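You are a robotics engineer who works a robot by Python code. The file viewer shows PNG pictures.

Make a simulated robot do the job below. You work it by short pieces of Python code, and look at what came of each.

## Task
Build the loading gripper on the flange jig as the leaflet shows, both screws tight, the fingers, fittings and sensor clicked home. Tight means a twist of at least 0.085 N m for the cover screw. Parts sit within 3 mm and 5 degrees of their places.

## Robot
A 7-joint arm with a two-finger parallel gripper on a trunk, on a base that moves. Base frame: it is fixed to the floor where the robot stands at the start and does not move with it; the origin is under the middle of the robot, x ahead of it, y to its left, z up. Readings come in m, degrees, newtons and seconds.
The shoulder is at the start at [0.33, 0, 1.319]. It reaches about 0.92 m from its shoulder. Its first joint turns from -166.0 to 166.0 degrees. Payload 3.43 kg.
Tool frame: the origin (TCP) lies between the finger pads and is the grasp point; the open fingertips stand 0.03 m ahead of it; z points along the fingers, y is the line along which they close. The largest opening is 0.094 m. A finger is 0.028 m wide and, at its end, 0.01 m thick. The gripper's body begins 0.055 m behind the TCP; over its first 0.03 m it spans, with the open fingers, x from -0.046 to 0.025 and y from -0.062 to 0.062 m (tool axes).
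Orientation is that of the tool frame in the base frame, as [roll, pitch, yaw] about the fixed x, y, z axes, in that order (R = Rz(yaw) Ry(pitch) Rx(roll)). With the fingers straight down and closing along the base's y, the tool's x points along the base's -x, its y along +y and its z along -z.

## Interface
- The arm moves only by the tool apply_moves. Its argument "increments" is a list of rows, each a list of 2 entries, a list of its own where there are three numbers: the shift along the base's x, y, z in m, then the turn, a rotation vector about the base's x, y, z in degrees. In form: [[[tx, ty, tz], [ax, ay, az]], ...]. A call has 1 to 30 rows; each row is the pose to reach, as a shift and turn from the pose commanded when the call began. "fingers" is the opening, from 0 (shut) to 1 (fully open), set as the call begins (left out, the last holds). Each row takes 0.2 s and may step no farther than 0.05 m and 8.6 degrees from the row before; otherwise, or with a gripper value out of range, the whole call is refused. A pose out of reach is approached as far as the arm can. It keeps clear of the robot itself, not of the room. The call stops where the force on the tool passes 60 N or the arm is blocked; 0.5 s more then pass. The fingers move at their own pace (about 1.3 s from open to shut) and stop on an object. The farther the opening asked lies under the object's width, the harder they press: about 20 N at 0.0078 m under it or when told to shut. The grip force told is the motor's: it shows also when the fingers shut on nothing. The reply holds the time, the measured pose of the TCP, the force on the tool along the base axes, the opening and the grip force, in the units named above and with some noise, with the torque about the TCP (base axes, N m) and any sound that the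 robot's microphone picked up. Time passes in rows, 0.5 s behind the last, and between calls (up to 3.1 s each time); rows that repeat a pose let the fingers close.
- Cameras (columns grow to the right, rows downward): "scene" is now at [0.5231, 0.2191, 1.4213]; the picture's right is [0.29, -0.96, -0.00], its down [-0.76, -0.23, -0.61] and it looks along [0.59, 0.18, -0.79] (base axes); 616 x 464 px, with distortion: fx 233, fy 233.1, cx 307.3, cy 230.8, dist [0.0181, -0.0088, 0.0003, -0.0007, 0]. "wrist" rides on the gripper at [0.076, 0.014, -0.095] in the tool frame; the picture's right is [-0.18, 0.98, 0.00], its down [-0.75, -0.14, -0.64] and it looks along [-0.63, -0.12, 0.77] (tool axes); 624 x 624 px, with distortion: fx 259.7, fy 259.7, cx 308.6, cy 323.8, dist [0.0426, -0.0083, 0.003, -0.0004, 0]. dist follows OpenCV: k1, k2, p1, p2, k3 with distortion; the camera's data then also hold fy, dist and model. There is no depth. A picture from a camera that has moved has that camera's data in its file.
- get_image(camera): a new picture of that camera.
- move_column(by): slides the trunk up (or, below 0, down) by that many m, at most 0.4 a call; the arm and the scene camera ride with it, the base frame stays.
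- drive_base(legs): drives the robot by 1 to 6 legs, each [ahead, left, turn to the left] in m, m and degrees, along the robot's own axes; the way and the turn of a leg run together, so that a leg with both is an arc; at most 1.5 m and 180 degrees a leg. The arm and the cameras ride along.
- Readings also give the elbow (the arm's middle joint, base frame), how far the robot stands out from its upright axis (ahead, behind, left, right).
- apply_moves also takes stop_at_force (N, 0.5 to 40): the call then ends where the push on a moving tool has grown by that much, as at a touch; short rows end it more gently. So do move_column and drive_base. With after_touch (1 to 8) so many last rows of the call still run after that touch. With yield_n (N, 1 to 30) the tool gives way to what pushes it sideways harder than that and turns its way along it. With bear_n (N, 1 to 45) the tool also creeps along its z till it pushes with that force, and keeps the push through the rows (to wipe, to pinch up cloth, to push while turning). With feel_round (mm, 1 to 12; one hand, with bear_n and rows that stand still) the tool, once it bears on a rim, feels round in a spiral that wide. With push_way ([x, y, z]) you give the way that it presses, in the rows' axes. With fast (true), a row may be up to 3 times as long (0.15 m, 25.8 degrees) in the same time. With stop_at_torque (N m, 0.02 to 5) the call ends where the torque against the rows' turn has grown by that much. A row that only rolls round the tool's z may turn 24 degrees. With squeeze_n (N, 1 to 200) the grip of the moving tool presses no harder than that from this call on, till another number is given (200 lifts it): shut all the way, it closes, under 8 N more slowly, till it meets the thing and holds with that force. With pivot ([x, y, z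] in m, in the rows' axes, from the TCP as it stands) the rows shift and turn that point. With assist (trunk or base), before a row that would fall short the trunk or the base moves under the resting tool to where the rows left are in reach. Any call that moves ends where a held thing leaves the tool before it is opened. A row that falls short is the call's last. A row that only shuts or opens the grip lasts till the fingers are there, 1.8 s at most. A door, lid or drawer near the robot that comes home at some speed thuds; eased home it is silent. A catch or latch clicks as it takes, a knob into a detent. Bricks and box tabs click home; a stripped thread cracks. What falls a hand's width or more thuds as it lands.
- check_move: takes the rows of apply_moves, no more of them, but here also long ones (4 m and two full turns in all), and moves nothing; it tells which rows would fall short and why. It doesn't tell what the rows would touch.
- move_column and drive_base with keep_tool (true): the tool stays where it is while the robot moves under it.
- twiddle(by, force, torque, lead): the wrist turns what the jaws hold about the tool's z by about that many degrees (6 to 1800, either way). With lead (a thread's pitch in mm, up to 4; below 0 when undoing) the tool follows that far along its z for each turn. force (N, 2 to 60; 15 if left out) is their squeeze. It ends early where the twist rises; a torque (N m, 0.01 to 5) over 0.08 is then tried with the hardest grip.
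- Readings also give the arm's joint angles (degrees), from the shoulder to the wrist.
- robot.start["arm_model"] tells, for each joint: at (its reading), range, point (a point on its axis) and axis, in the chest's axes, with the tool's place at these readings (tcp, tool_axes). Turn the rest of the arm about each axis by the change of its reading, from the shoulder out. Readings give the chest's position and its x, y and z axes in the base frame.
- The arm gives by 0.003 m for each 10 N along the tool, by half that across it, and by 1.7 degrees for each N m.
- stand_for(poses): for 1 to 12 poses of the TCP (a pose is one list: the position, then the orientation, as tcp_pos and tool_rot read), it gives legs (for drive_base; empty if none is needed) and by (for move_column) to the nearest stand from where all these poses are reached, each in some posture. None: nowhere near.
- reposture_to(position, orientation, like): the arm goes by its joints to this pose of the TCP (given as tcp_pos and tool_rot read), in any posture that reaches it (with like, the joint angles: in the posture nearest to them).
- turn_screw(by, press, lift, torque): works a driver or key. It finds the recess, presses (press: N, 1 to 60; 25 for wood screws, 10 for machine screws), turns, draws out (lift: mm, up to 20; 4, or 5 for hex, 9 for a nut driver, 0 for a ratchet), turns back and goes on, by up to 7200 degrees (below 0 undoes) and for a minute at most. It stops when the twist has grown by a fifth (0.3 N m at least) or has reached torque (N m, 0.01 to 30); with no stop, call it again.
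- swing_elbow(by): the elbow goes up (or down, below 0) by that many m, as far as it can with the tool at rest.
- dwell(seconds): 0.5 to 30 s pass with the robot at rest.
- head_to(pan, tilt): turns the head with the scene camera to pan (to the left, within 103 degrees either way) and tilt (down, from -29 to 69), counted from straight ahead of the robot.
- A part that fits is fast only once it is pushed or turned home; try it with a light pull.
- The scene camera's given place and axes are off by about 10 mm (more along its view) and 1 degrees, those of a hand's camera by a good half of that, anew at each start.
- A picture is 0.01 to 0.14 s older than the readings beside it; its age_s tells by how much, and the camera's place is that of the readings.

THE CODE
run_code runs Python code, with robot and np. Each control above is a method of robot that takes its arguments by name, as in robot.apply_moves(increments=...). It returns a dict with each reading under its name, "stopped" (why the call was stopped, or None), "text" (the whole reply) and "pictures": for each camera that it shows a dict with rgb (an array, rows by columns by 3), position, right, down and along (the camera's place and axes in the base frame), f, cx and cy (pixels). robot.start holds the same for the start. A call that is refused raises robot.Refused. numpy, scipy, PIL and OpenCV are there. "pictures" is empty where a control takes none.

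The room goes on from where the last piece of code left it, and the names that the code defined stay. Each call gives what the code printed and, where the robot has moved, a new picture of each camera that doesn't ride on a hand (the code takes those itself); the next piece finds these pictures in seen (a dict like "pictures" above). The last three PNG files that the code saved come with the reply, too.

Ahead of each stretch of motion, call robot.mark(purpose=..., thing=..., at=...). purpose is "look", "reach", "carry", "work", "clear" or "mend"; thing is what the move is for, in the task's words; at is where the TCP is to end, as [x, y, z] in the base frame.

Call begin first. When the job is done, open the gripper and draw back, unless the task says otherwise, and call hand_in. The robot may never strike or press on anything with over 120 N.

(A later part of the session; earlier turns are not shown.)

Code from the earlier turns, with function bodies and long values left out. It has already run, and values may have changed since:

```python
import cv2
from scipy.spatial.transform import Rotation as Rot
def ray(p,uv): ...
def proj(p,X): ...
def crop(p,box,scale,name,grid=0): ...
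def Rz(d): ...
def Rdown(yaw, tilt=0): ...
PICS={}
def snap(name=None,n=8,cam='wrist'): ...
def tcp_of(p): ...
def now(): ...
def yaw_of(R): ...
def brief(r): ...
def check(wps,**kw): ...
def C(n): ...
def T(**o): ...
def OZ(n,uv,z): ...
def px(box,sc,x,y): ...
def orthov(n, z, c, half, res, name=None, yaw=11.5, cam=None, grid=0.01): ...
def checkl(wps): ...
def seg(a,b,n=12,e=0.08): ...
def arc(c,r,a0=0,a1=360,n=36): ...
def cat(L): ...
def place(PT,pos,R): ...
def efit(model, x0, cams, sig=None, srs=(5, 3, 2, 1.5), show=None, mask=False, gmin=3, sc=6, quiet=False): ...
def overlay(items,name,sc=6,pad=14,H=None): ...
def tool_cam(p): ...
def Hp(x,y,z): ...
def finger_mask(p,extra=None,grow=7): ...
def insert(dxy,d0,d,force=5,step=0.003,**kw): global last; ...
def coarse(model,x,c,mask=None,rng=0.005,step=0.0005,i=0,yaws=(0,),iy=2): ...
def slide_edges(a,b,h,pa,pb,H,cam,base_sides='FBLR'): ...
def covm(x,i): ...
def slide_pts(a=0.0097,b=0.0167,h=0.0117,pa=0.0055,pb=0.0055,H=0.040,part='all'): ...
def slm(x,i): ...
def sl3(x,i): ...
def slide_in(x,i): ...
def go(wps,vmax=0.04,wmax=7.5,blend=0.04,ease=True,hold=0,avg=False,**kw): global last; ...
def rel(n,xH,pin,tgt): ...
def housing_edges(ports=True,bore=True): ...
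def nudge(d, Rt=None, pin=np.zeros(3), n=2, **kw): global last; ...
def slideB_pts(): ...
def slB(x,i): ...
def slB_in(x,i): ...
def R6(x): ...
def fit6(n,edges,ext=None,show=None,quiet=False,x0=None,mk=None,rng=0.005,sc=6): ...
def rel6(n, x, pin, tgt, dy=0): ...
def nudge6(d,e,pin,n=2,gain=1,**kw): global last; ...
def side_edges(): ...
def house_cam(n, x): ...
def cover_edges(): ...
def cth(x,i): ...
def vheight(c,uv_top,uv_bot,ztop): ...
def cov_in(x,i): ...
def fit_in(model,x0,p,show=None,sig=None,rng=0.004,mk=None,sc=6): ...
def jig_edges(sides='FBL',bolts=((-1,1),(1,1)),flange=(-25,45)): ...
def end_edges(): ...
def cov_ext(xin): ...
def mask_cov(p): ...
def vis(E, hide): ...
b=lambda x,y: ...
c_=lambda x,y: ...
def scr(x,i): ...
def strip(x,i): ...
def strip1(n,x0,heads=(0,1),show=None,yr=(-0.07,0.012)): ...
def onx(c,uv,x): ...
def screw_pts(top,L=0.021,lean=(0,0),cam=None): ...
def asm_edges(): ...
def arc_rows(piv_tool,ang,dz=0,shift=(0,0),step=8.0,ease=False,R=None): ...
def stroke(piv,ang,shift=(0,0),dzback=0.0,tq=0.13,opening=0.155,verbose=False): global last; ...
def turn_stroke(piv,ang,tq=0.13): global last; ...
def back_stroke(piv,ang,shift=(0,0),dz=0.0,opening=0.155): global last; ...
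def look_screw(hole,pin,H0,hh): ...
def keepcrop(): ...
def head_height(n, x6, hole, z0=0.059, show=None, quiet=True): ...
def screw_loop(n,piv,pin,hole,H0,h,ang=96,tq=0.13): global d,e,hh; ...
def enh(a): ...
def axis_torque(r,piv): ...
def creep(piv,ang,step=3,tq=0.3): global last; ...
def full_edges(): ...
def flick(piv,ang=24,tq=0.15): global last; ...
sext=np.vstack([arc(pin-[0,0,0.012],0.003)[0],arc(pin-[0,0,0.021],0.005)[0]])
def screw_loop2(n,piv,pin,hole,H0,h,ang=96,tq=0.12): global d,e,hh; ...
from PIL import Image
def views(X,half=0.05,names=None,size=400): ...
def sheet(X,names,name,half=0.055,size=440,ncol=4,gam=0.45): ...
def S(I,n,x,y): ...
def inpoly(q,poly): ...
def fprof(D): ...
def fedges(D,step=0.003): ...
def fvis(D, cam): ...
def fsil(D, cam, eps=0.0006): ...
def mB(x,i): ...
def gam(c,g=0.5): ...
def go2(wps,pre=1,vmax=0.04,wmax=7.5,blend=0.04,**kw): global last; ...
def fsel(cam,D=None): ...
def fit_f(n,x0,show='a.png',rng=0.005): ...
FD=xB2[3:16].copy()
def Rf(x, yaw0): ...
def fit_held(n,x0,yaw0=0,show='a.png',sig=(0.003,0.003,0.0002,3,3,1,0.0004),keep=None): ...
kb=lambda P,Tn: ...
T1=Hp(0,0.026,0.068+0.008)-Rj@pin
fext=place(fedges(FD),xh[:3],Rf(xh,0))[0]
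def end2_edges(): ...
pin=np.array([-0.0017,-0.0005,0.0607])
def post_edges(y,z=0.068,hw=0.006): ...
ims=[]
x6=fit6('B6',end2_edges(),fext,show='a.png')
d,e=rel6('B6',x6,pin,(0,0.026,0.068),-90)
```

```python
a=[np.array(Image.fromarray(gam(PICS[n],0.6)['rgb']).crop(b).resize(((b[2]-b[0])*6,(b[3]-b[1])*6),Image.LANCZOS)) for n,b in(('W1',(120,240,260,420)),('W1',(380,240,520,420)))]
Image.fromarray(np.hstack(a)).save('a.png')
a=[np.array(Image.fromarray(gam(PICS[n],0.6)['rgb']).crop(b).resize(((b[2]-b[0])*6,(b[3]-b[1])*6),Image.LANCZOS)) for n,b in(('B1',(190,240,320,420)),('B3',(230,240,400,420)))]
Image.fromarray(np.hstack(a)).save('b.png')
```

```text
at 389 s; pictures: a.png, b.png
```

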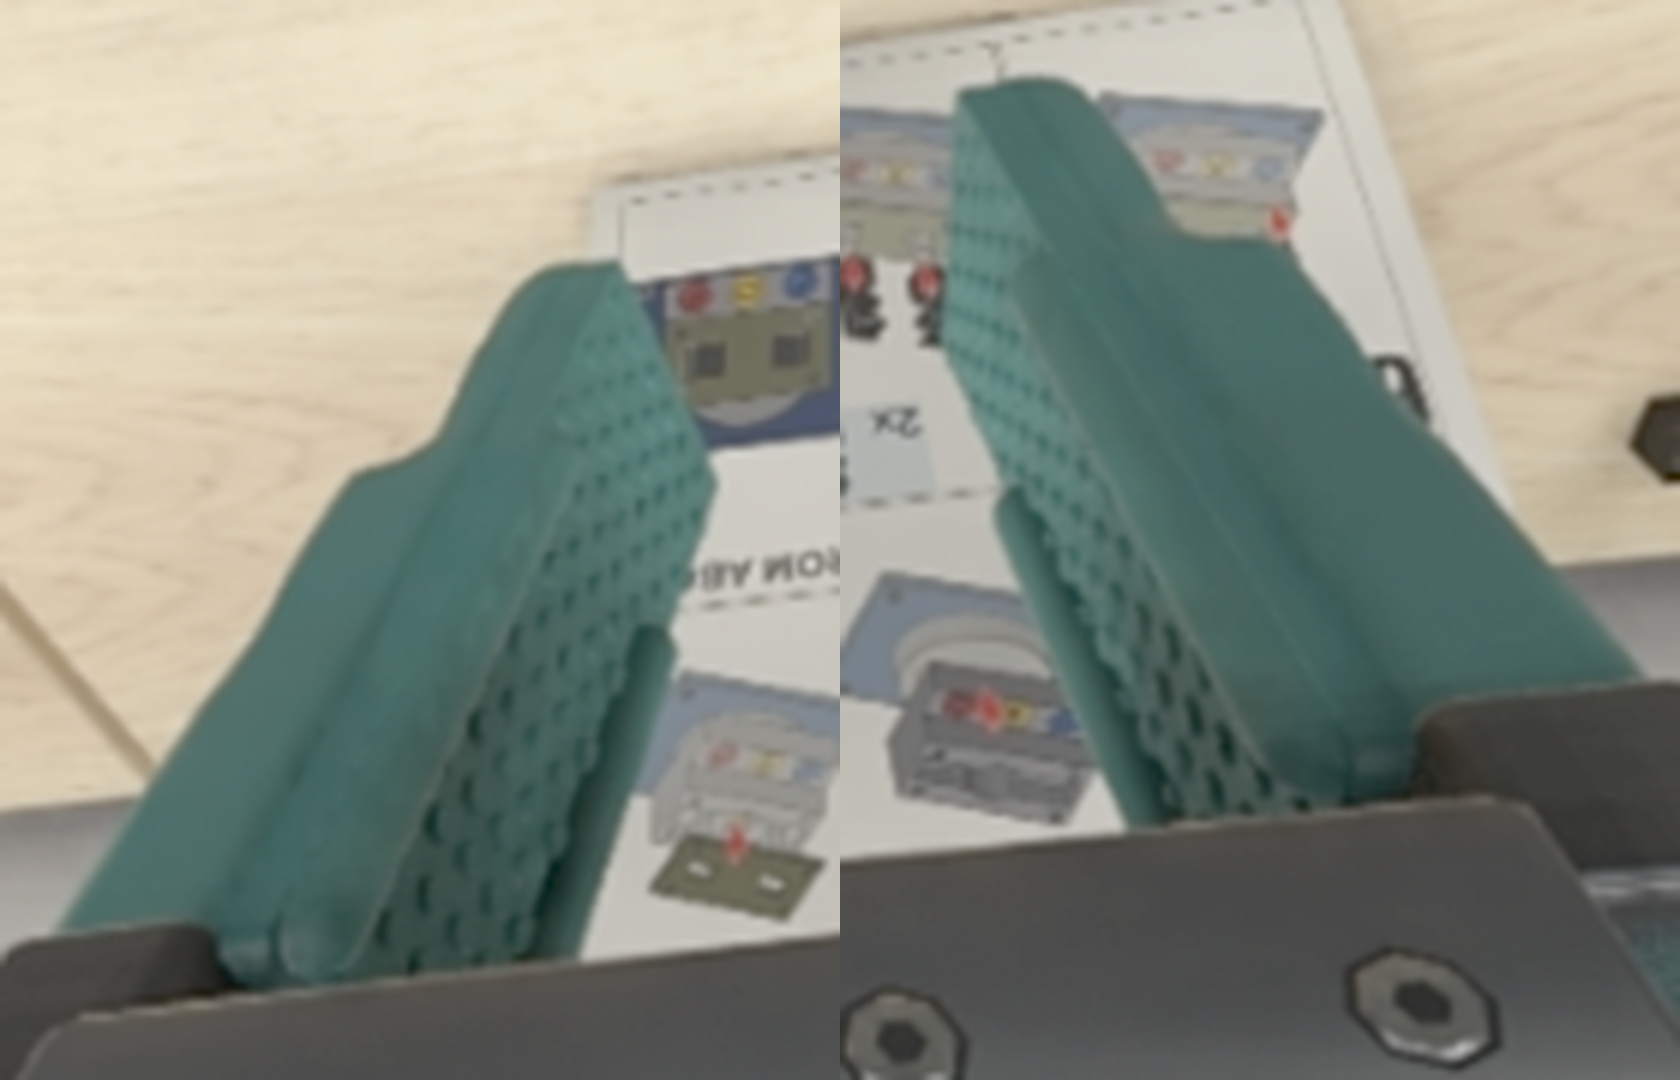

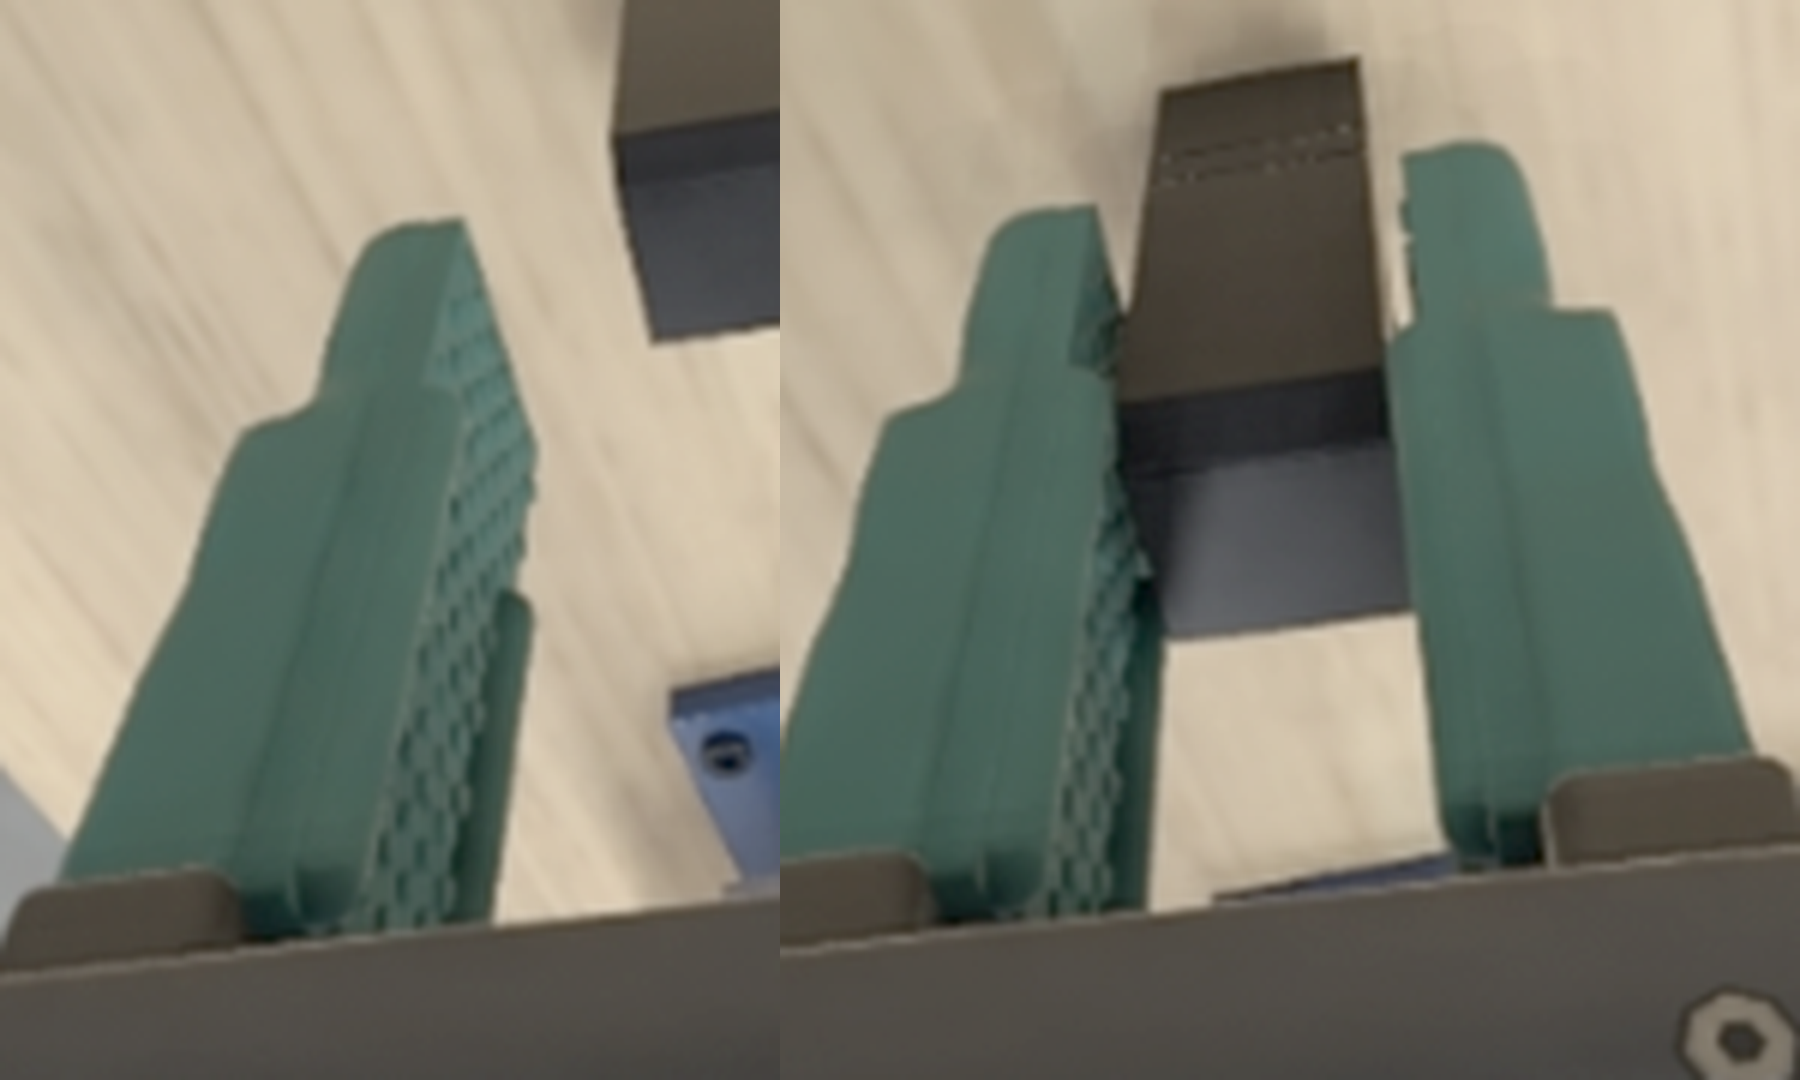

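```python
print([(j.get('range'),j.get('at')) for j in robot.start['arm_model']['joints']] if 'joints' in robot.start['arm_model'] else robot.start['arm_model'])
P,R=now()
GA=np.array([1.2915,0.627,0.9215]);PR=Hp(0,-0.026,0.068+0.008+0.0607)
print('plan 1: heading 10 -> 101')
checkl([(P+[0,0,0.06],R),(np.array([1.13,0.5,1.04]),Rdown(-35)),(GA+[0,0,0.045],Rdown(10)),(GA,Rdown(10)),(GA+[0,0,0.08],Rdown(10)),(np.array([1.12,0.43,1.07]),Rdown(55)),(PR+[0,0,0.01],Rdown(85)),(PR,Rdown(101)),(PR-[0,0,0.03],Rdown(101))])
for tl in(-15,-25):
  print('plan 2: heading -170 -> -79, tilt',tl)
  checkl([(P+[0,0,0.06],R),(np.array([1.13,0.5,1.04]),Rdown(-125,tl/2)),(GA+[0,0,0.045],Rdown(-170,tl)),(GA,Rdown(-170,tl)),(GA+[0,0,0.08],Rdown(-170,tl)),(np.array([1.12,0.43,1.07]),Rdown(-125,tl)),(PR,Rdown(-79,tl)),(PR-[0,0,0.03],Rdown(-79,tl))])
  print(GA+Rdown(-170,tl)@np.array([0.076,0.014,-0.095]))
```

```text
{'at': [-18.5, 92.22, 78.64, 108.5, -95.78, -100.04, -90.73], 'range': [[-164.0, 164.0], [-66.0, 124.0], [-147.0, 147.0], [2.0, 147.0], [-164.0, 164.0], [-115.0, 115.0], [-172.0, 172.0]], 'point': [[-0.0003, 0.0, 0.1003], [-0.0003, 0.0, 0.0003], [0.1052, 0.0353, 0.0046], [0.3627, 0.0827, 0.0221], [0.3987, -0.0208, 0.0442], [0.3313, -0.2403, 0.0832], [0.3313, -0.2403, 0.0132]], 'axis': [[0.0002, 0.0, -1.0], [0.3173, -0.9483, 0.0001], [0.9476, 0.3171, 0.0389], [0.0987, -0.1748, -0.9797], [-0.0125, -0.9846, 0.1744], [-0.9999, 0.0126, -0.0002], [0.0002, -0.0001, -1.0]], 'slides': [False, False, False, False, False, False, False], 'tcp': [0.3313, -0.2403, -0.1218], 'tool_axes': [[-1.0, -0.0002, -0.0002], [-0.0002, 1.0, -0.0001], [0.0002, -0.0001, -1.0]]}
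plan 1: heading 10 -> 101
would fall short: row 8, 9 (row 8: joint 6, 7 at its end (1 is at the shoulder); short by 0.007 m and 12.0 degrees; another posture of the arm reaches the last pose; with assist the robot looks for a place from which the rows are in reach)
plan 2: heading -170 -> -79, tilt -15
every row is in reach
[1.342  0.6217 1.0329]
plan 2: heading -170 -> -79, tilt -25
every row is in reach
[1.3222 0.6182 1.0397]
at 389 s; pictures: scene
```

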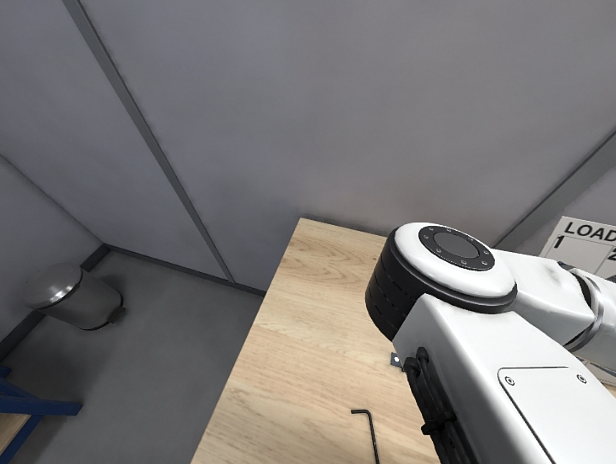

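```python
snap('S3',n=6,cam='scene')
U=np.array([np.cos(np.radians(11.1)),np.sin(np.radians(11.1)),0])
crop(gam(PICS['S3'],0.7),(60,180,460,340),4,'a.png',grid=20)
crop(gam(PICS['S0'],0.7),(0,0,616,300),2.6,'b.png',grid=40)
crop(gam(PICS['W1'],0.7),(0,300,624,624),2.6,'c.png',grid=40)
```

```text
at 389 s; pictures: a.png, b.png, c.png
```

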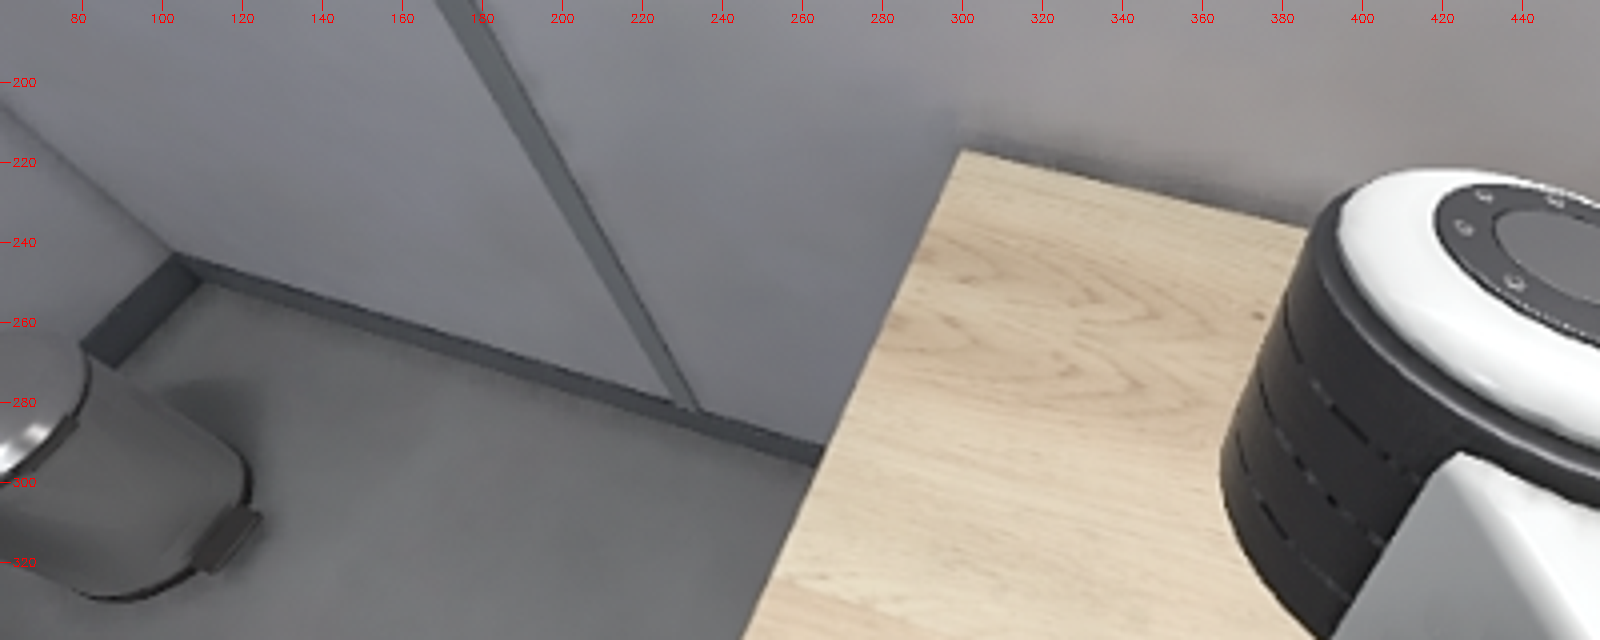

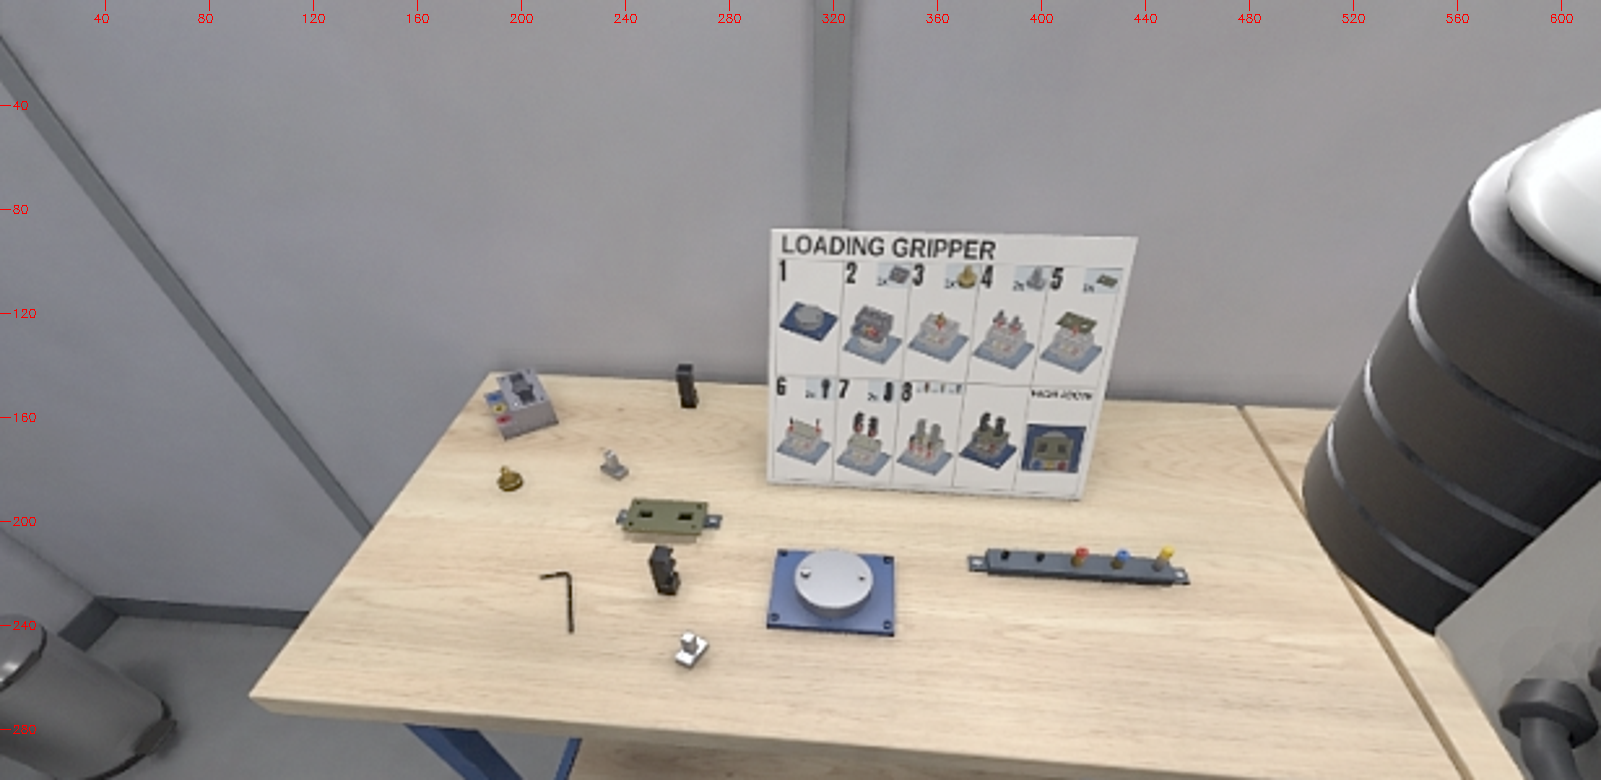

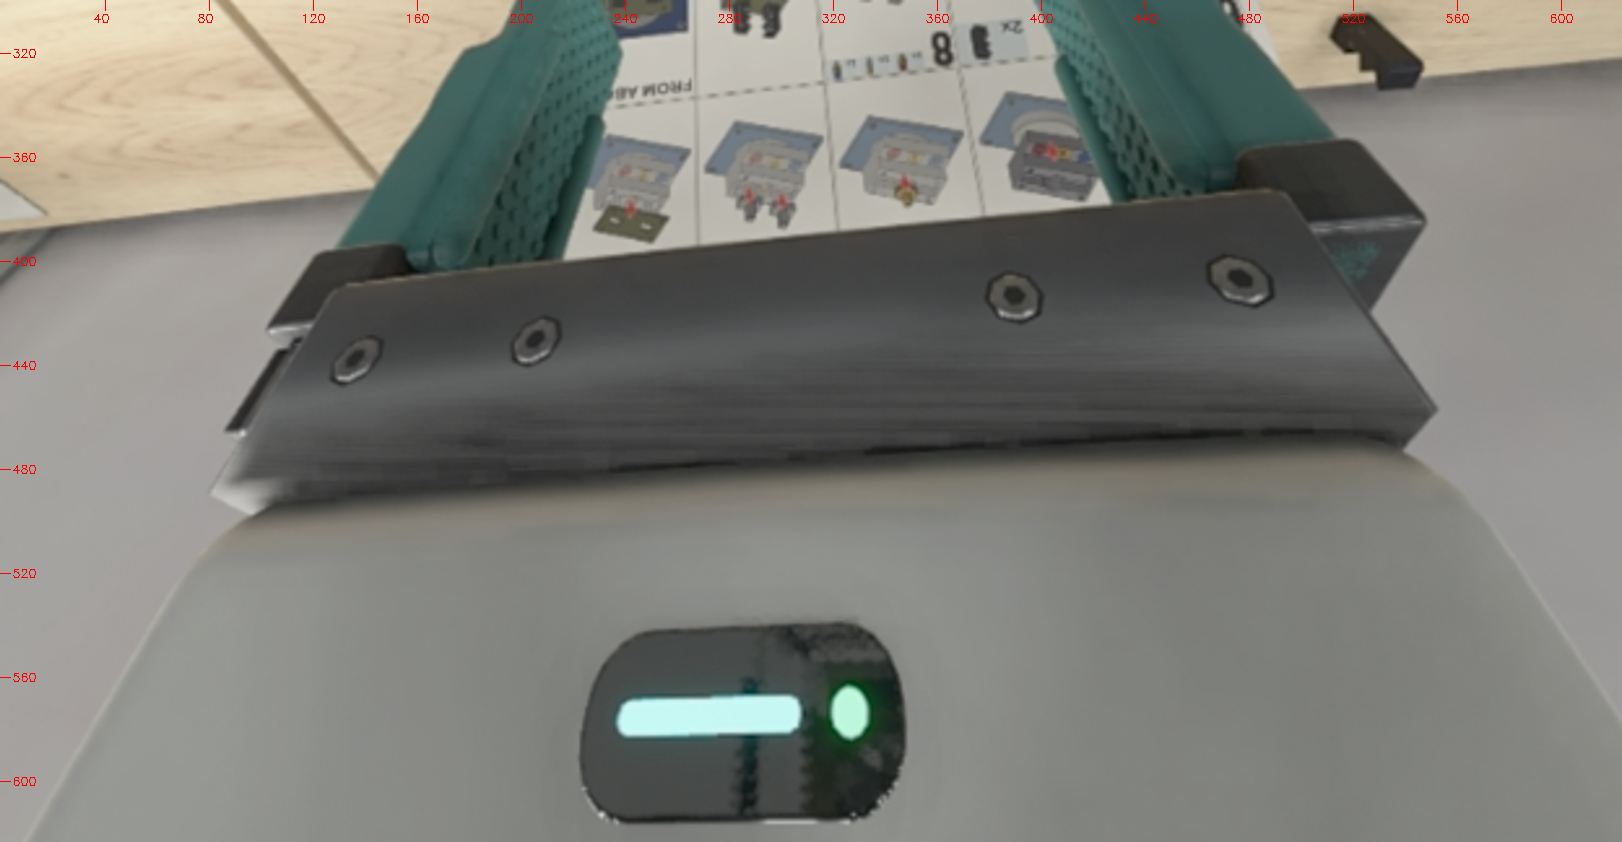

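```python
V=np.array([-U[1],U[0],0])
for n,uv,z in[('S3',px((60,180),4,203,285),0),('S3',px((60,180),4,815,467),0),('S3',px((60,180),4,962,150),0.86),('S3',px((60,180),4,1300,228),0.86),('W1',px((0,300),2.6,1600,58),0.86),('W1',px((0,300),2.6,1310,88),0.86),('W1',px((0,300),2.6,200,210),0.86),('S0',px((0,0),2.6,120,617),0),('S0',px((0,0),2.6,300,628),0),('S0',px((0,0),2.6,760,383),0.86)]:
    X=OZ(n,uv,z);print(n,z,'u %.3f v %.3f'%(X@U,X@V))
print('A',GA@U,GA@V)
X=T(S0=px((0,0),2.6,770,228),S2=(558,216))[0];print('leaflet top left',X,X@U,X@V)
X=OZ('W1',(921/2,473/2),0.86);print('leaflet bottom left',X,X@U,X@V)
namesA=['L1','A1','H2','W1'];xA0=np.array([1.2915,0.627,10]);SEL=[]
for n in namesA:
    c=C(n);cam=Rz(-xA0[2])@(c['position']-[xA0[0],xA0[1],0.86]);ok=fsil(FD,cam)
    P_,_=place(fedges(FD),(xA0[0],xA0[1],0.86),Rz(xA0[2]));uv=proj(c,P_);mk=finger_mask(PICS[n],grow=5)
    ok&=(uv[:,0]<620)&(mk[np.clip(uv[:,1].astype(int),0,623),np.clip(uv[:,0].astype(int),0,623)]>0);SEL.append(ok)
def mA(x,i):
    P,Tn=fedges(FD);return place((P[SEL[i]],Tn[SEL[i]]),np.array([x[0],x[1],0.86])+x[3+3*i:6+3*i],Rz(x[2]))
xA=efit(mA,np.r_[xA0,[0,0.002,0],[0,0,0],[-0.002,-0.002,0],[0,0,0]],[C(n) for n in namesA],sig=[1,1,10]+[0.001]*12,srs=(3,2,1.5),quiet=True);print(xA[:3],xA[3:].reshape(-1,3)*1e3)
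overlay([(gam(C(n)),mA(xA,i)[0]) for i,n in enumerate(namesA)],'a.png',10,pad=8)
```

```text
S3 0 u 1.458 v 2.206
S3 0 u 1.467 v 1.000
S3 0.86 u 1.452 v 0.719
S3 0.86 u 1.452 v 0.453
W1 0.86 u 1.450 v 0.564
W1 0.86 u 1.452 v 0.358
W1 0.86 u 1.454 v -0.675
S0 0 u 1.462 v 2.207
S0 0 u 1.470 v 1.655
S0 0.86 u 1.458 v 0.266
A 1.3880507485577285 0.36662838055492825
leaflet top left [1.2913 0.4818 1.1248] 1.3598495030827427 0.22415952276396892
leaflet bottom left [1.1476 0.4542 0.86  ] 1.2135474148972307 0.22475500457297748
[1.292  0.6282 8.7897] [[ 1.0237  1.7019 -0.8648]
 [-0.5098 -1.9184 -0.4259]
 [-2.6668 -0.8586  2.5296]
 [ 4.962   6.8457 -7.3653]]
at 389 s; pictures: a.png
```

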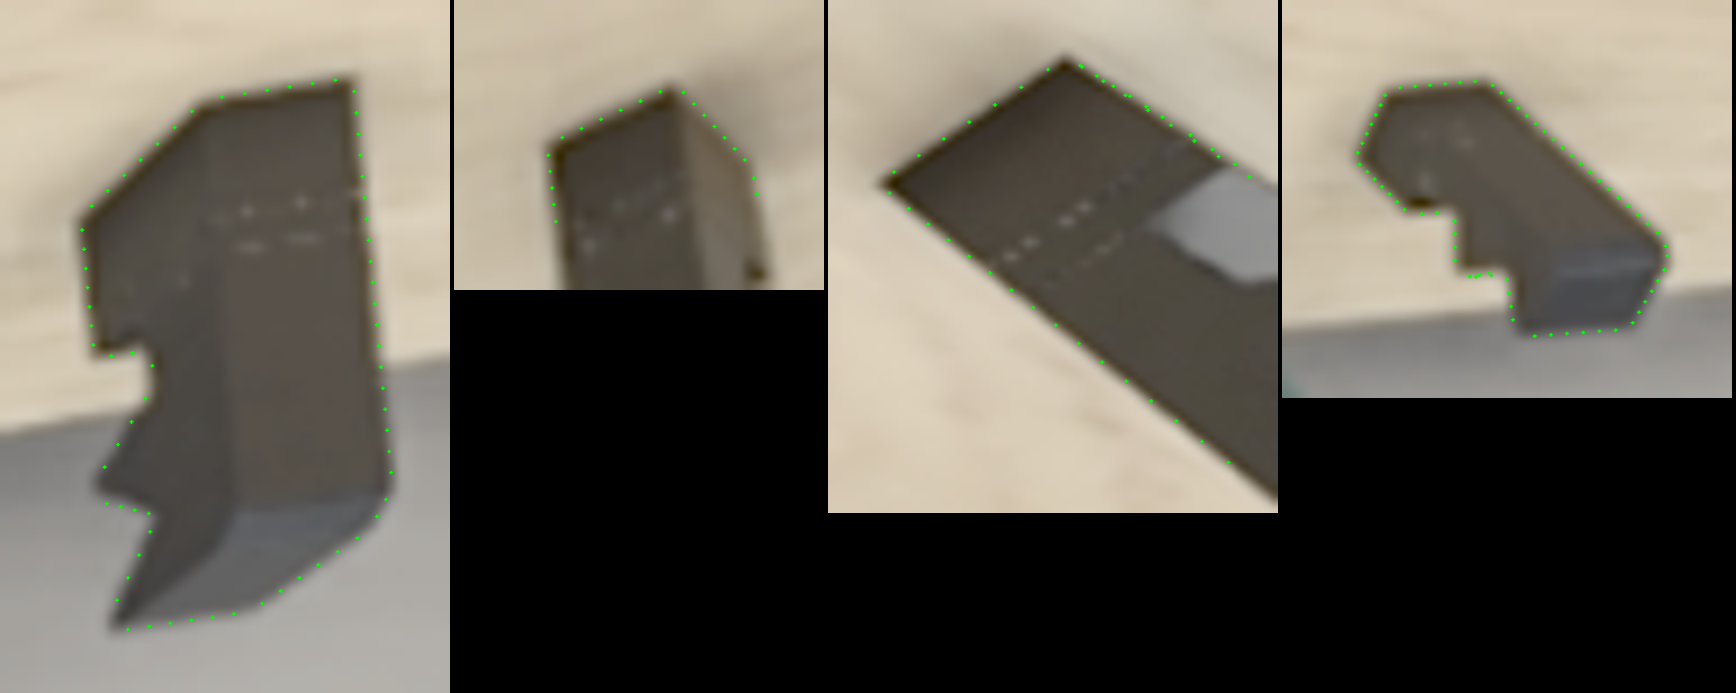

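```python
tc=tool_cam(PICS['B3'])
def on_plane(c,uv,k,val):
    r=ray(c,uv);r=np.array(r).reshape(-1)[-3:];return c['position']+r*(val-c['position'][k])/r[k]
print('rail end L',on_plane(tc,(230+(1105-780)/6-.5,240+372/6-.5),0,0.014)*1e3,'tip corner L',on_plane(tc,(230+(1096-780)/6-.5,240+205/6-.5),0,0.014)*1e3,'rail end R',on_plane(tc,(230+(1405-780)/6-.5,240+325/6-.5),0,0.014)*1e3)
UV=lambda u,v,z: U*u+V*v+[0,0,z]
TL=-22;RA=Rdown(9.5-180,TL);TOP=np.array([0.004,-0.0008,0.0145])
GA=np.array([1.2912,0.627,0.9216])-RA@TOP;print(GA,(GA+RA@[0.076,0.014,-0.095])@U)
P,R=now()
wps=[(P+[0,0,0.045],R),(UV(1.04,0.22,1.06),Rdown(-100,-4)),(UV(1.16,0.355,1.04),Rdown(-135,-14)),(GA+[-0.035,-0.007,0.055],RA),(GA+[0,0,0.031],RA)]
check(wps,vmax=0.04,blend=0.04)
```

```text
rail end L [ 14.     -11.1203   0.3675] tip corner L [ 14.     -14.185   27.1919] rail end R [14.     11.7846  0.795 ]
[1.2823 0.6247 0.9335] 1.4130709012680114
17 every row is in reach
at 389 s; pictures: scene
```

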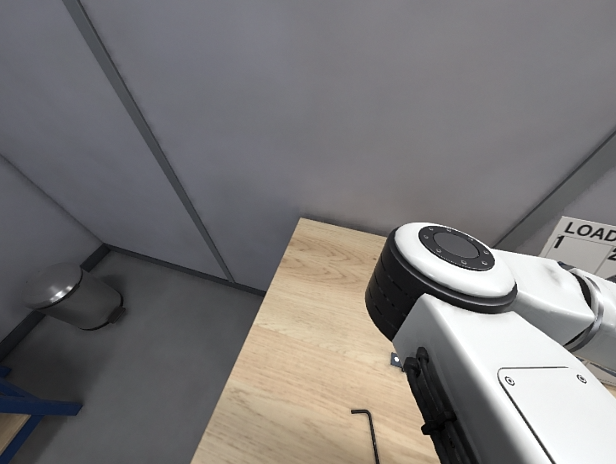

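```python
TOP=np.array([0.004,-0.0008,0.0115]);GA=np.array([1.2912,0.627,0.9216])-RA@TOP
wps=[(P+[0,0,0.056],R),(UV(1.04,0.23,1.065),Rdown(-100,-4)),(UV(1.16,0.355,1.04),Rdown(-135,-14)),(GA+[-0.035,-0.007,0.06],RA),(GA+[0,0,0.035],RA)]
robot.mark(purpose='reach',thing='second finger',at=GA.tolist())
go2(wps,vmax=0.04,blend=0.04,fingers=0.46)
p=snap('A2',n=10)
def fit_f(n,x0,show='a.png',rng=0.005,keep=None):
    c=C(n);cam=Rz(-x0[2])@(c['position']-[x0[0],x0[1],0.86]);P,Tn=fedges(FD);ok=fsel(cam) if keep is None else fvis(FD,cam)&keep(P,Tn);mk=finger_mask(PICS[n],grow=5)
    m=lambda x,i: place((P[ok],Tn[ok]),(x[0],x[1],x[3]),Rz(x[2]))
    x=coarse(m,[*x0[:3],0.86],c,mk,rng=rng);x=efit(m,x,[c],srs=(3,2,1.5),mask=mk,sig=[1,1,10,0.001])
    overlay([(gam(c),m(x,0)[0])],show,8,pad=40);return x
FD[0]=0.0107;FD[1]=0.01085
xa=fit_f('A2',[1.2912,0.627,9.5])
P,R=tcp_of(PICS['A2']);print('top in tool',R.T@(np.array([xa[0],xa[1],xa[3]+0.0616])-P)*1e3,'heading',yaw_of(R))
Image.fromarray(p['rgb']).save('b.png')
```

```text
{'time_s': 393.5, 'tcp_pos': [1.2825, 0.6268, 0.9643], 'tool_rot': [179.8, -21.9, 9.4], 'force': [0.2, 0.2, 0.3], 'ft_torque': [-0.01, 0.04, 0.03], 'finger_gap': 0.0432, 'grip_force': 0.1, 'joint angles': [-47.6, 76.8, 97.9, 78.7, -66.2, -61.2, 145.6], 'stopped': None}
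  >> joints allow a turn about the tool's z of: [30.0, -360.0]
  at [1.2799 0.6262 0.964 ] err mm [-3.5425  1.2693 -1.7416] rot err [-0.1106  0.1332 -0.156 ]
fit [1.2876 0.6271 9.3009 0.8583] sd [0.0001 0.     0.2226 0.0005] n 111 med px 0.21
top in tool [-9.2084  0.2743 43.8289] heading -170.65587678582526
at 394 s; pictures: scene, a.png, b.png
```

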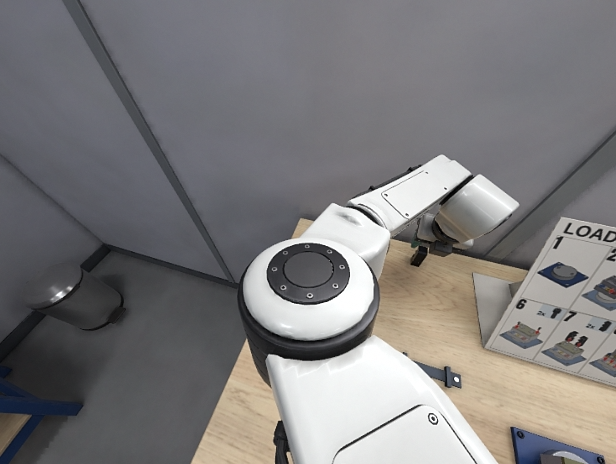

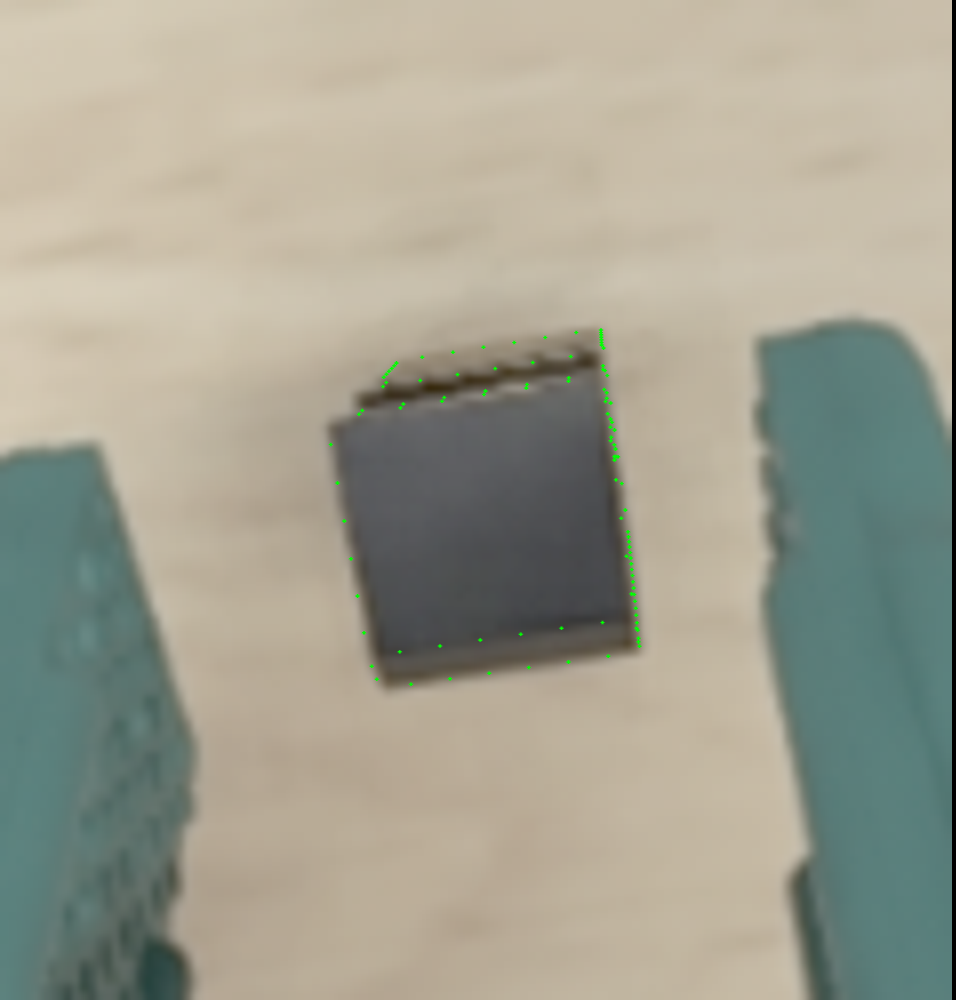

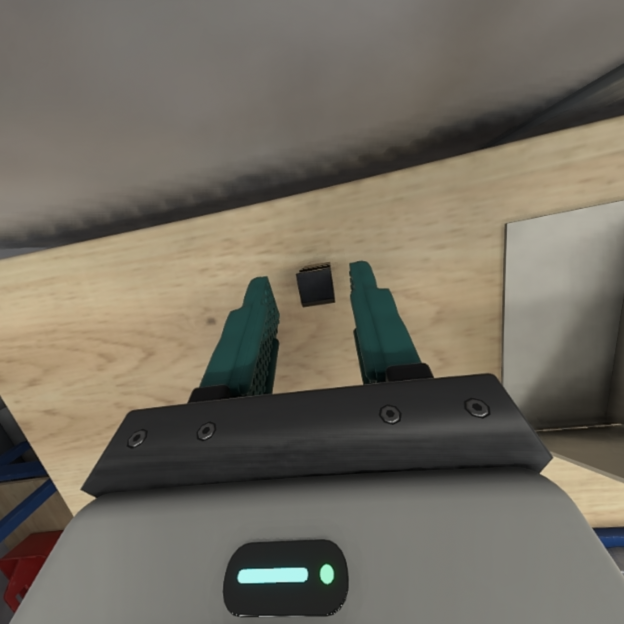

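```python
top=R.T@(np.array([xa[0],xa[1],0.5*(xa[3]+0.86)+0.0616])-P);dv=R@(top-TOP);print(dv*1e3)
P0,R0=now();go([(P0+dv,R0)],vmax=0.014)
p=snap('A3',n=10);xa=fit_f('A3',xa)
P,R=tcp_of(PICS['A3']);print('top in tool',R.T@(np.array([xa[0],xa[1],xa[3]+0.0616])-P)*1e3,'heading',yaw_of(R))
```

```text
[ -0.041   -1.1494 -34.0785]
{'time_s': 394.8, 'tcp_pos': [1.2835, 0.6253, 0.9318], 'tool_rot': [179.8, -21.9, 9.5], 'force': [0.3, 0.0, 0.1], 'ft_torque': [-0.04, 0.0, 0.0], 'finger_gap': 0.0432, 'grip_force': 0.0, 'joint angles': [-46.5, 74.6, 100.0, 76.1, -64.7, -58.1, 145.5], 'stopped': None}
  >> joints allow a turn about the tool's z of: [30.0, -360.0]
  at [1.2833 0.6232 0.9313] err mm [ 3.4888 -1.8354  1.3485] rot err [-0.1321 -0.1735  0.0269]
fit [1.2907 0.6268 8.3957 0.859 ] sd [0.0001 0.0001 0.2842 0.0005] n 89 med px 0.34
top in tool [ 3.3126 -2.3812 12.8093] heading -170.62943829482407
at 395 s; pictures: scene, a.png
```

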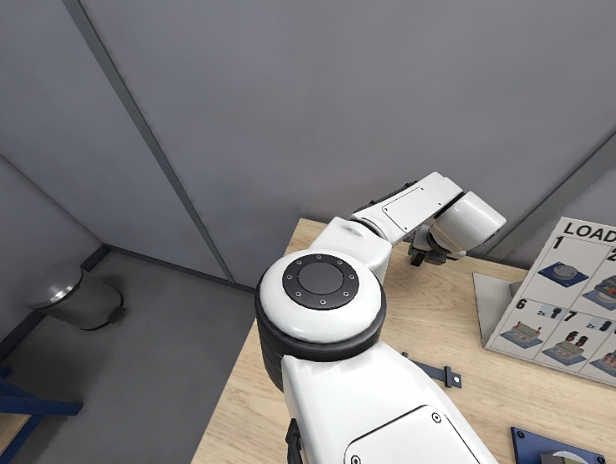

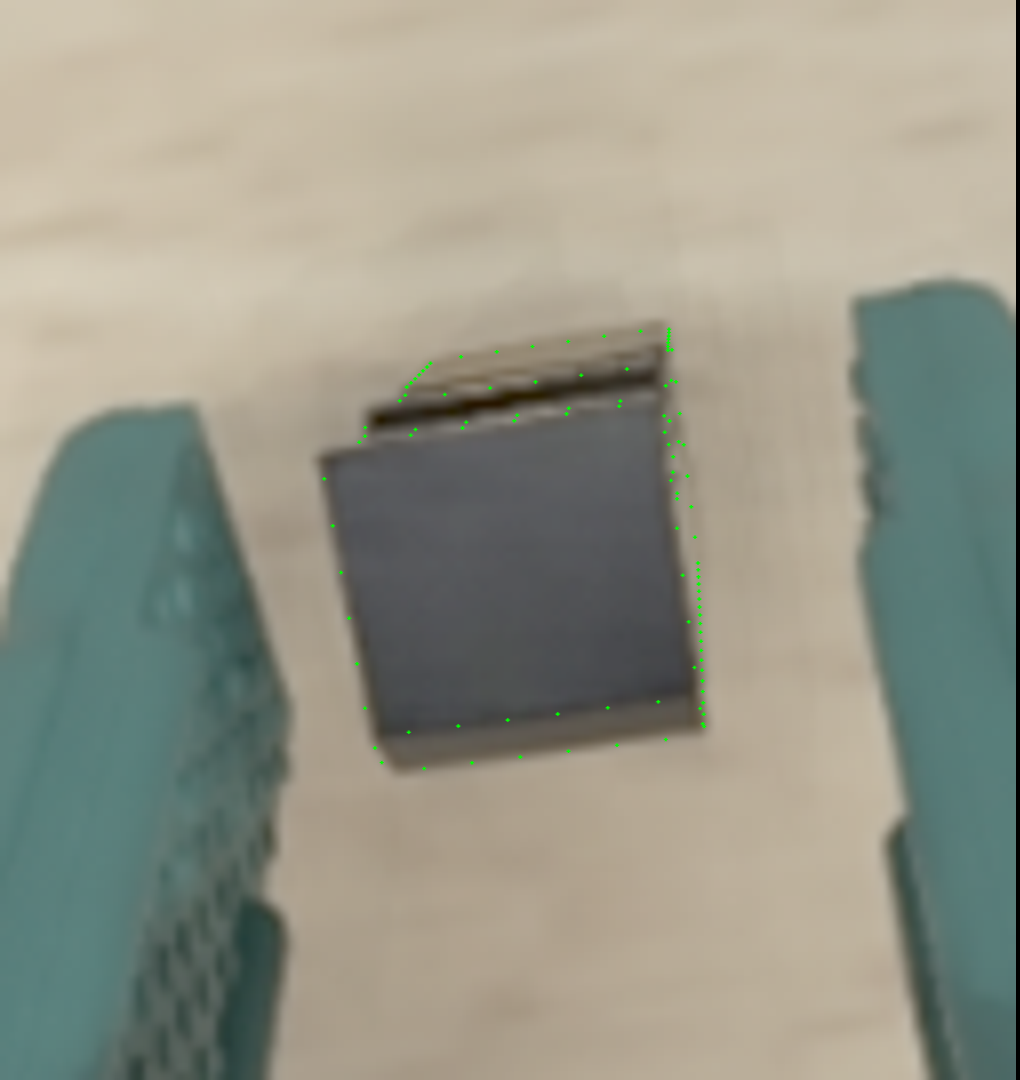

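```python
sh=R@np.array([0,-0.0012,0]);sh[2]=0
last=robot.apply_moves(increments=[[sh.tolist(),[0,0,0]]]*4,fingers=0.0);brief(last)
p=snap('A4',n=10)
RFA=RA.T@Rz(9.5)   # finger axes in the tool frame
def fit_heldA(n,x0,show='a.png',sig=(0.003,0.003,0.0005,2,2,1.5)):
    # x: top centre in the tool frame, then a small turn
    p=PICS[n];tc=tool_cam(p);x0=np.array(x0,float);P,Tn=fedges(FD);P=P-[0,0,FD[2]];Rx=lambda x:Rot.from_rotvec(x[3:6],degrees=True).as_matrix()@RFA
    cam=Rx(x0).T@(tc['position']-x0[:3])+[0,0,FD[2]]
    ok=fvis(FD,cam)&((P[:,2]>-1e-4)|((P[:,2]>-0.004)&(P[:,0]<-0.01))|((P[:,0]>0.0106)&(P[:,2]<-0.041)&((P[:,1]<0)|(abs(Tn[:,1])>0.9))&((P[:,2]<-0.0615)|(abs(Tn[:,2])>0.9))))
    mk=finger_mask(p,grow=3);m=lambda x,i: place((P[ok],Tn[ok]),x[:3],Rx(x))
    x=efit(m,x0,[tc],srs=(3,2,1.5),mask=mk,sig=list(sig),quiet=True);overlay([(gam(tc),m(x,0)[0])],show,12,pad=20)
    mouth=x[:3]+Rx(x)@[0,0,-FD[2]];print('top',x[:3]*1e3,'turn',x[3:],'mouth',mouth*1e3);return x,mouth
_=fit_heldA('A3',[0.0033,-0.0024,0.0125,0,0,0],show='b.png')
xh,pin=fit_heldA('A4',[0.0033,-0.0008,0.0125,0,0,0])
```

```text
{'time_s': 395.7, 'tcp_pos': [1.2833, 0.6251, 0.9314], 'tool_rot': [179.8, -21.9, 9.4], 'force': [-0.2, -0.4, -1.4], 'ft_torque': [-0.03, -0.01, -0.03], 'finger_gap': 0.0218, 'grip_force': 20.0, 'joint angles': [-46.6, 74.6, 100.0, 76.0, -64.8, -58.1, 145.7], 'stopped': None}
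  >> mean force: [-0.39, -0.04, 0.08]
  >> joints allow a turn about the tool's z of: [30.0, -360.0]
top [ 3.4874 -2.2355 12.3392] turn [-0.053   0.6696 -0.1963] mouth [-18.9288  -2.1046  69.7442]
top [ 5.791  -0.3293  9.6361] turn [-0.5437 -0.2027 -0.5691] mouth [-17.4928   0.4428  66.6896]
at 396 s; pictures: scene, b.png, a.png
```

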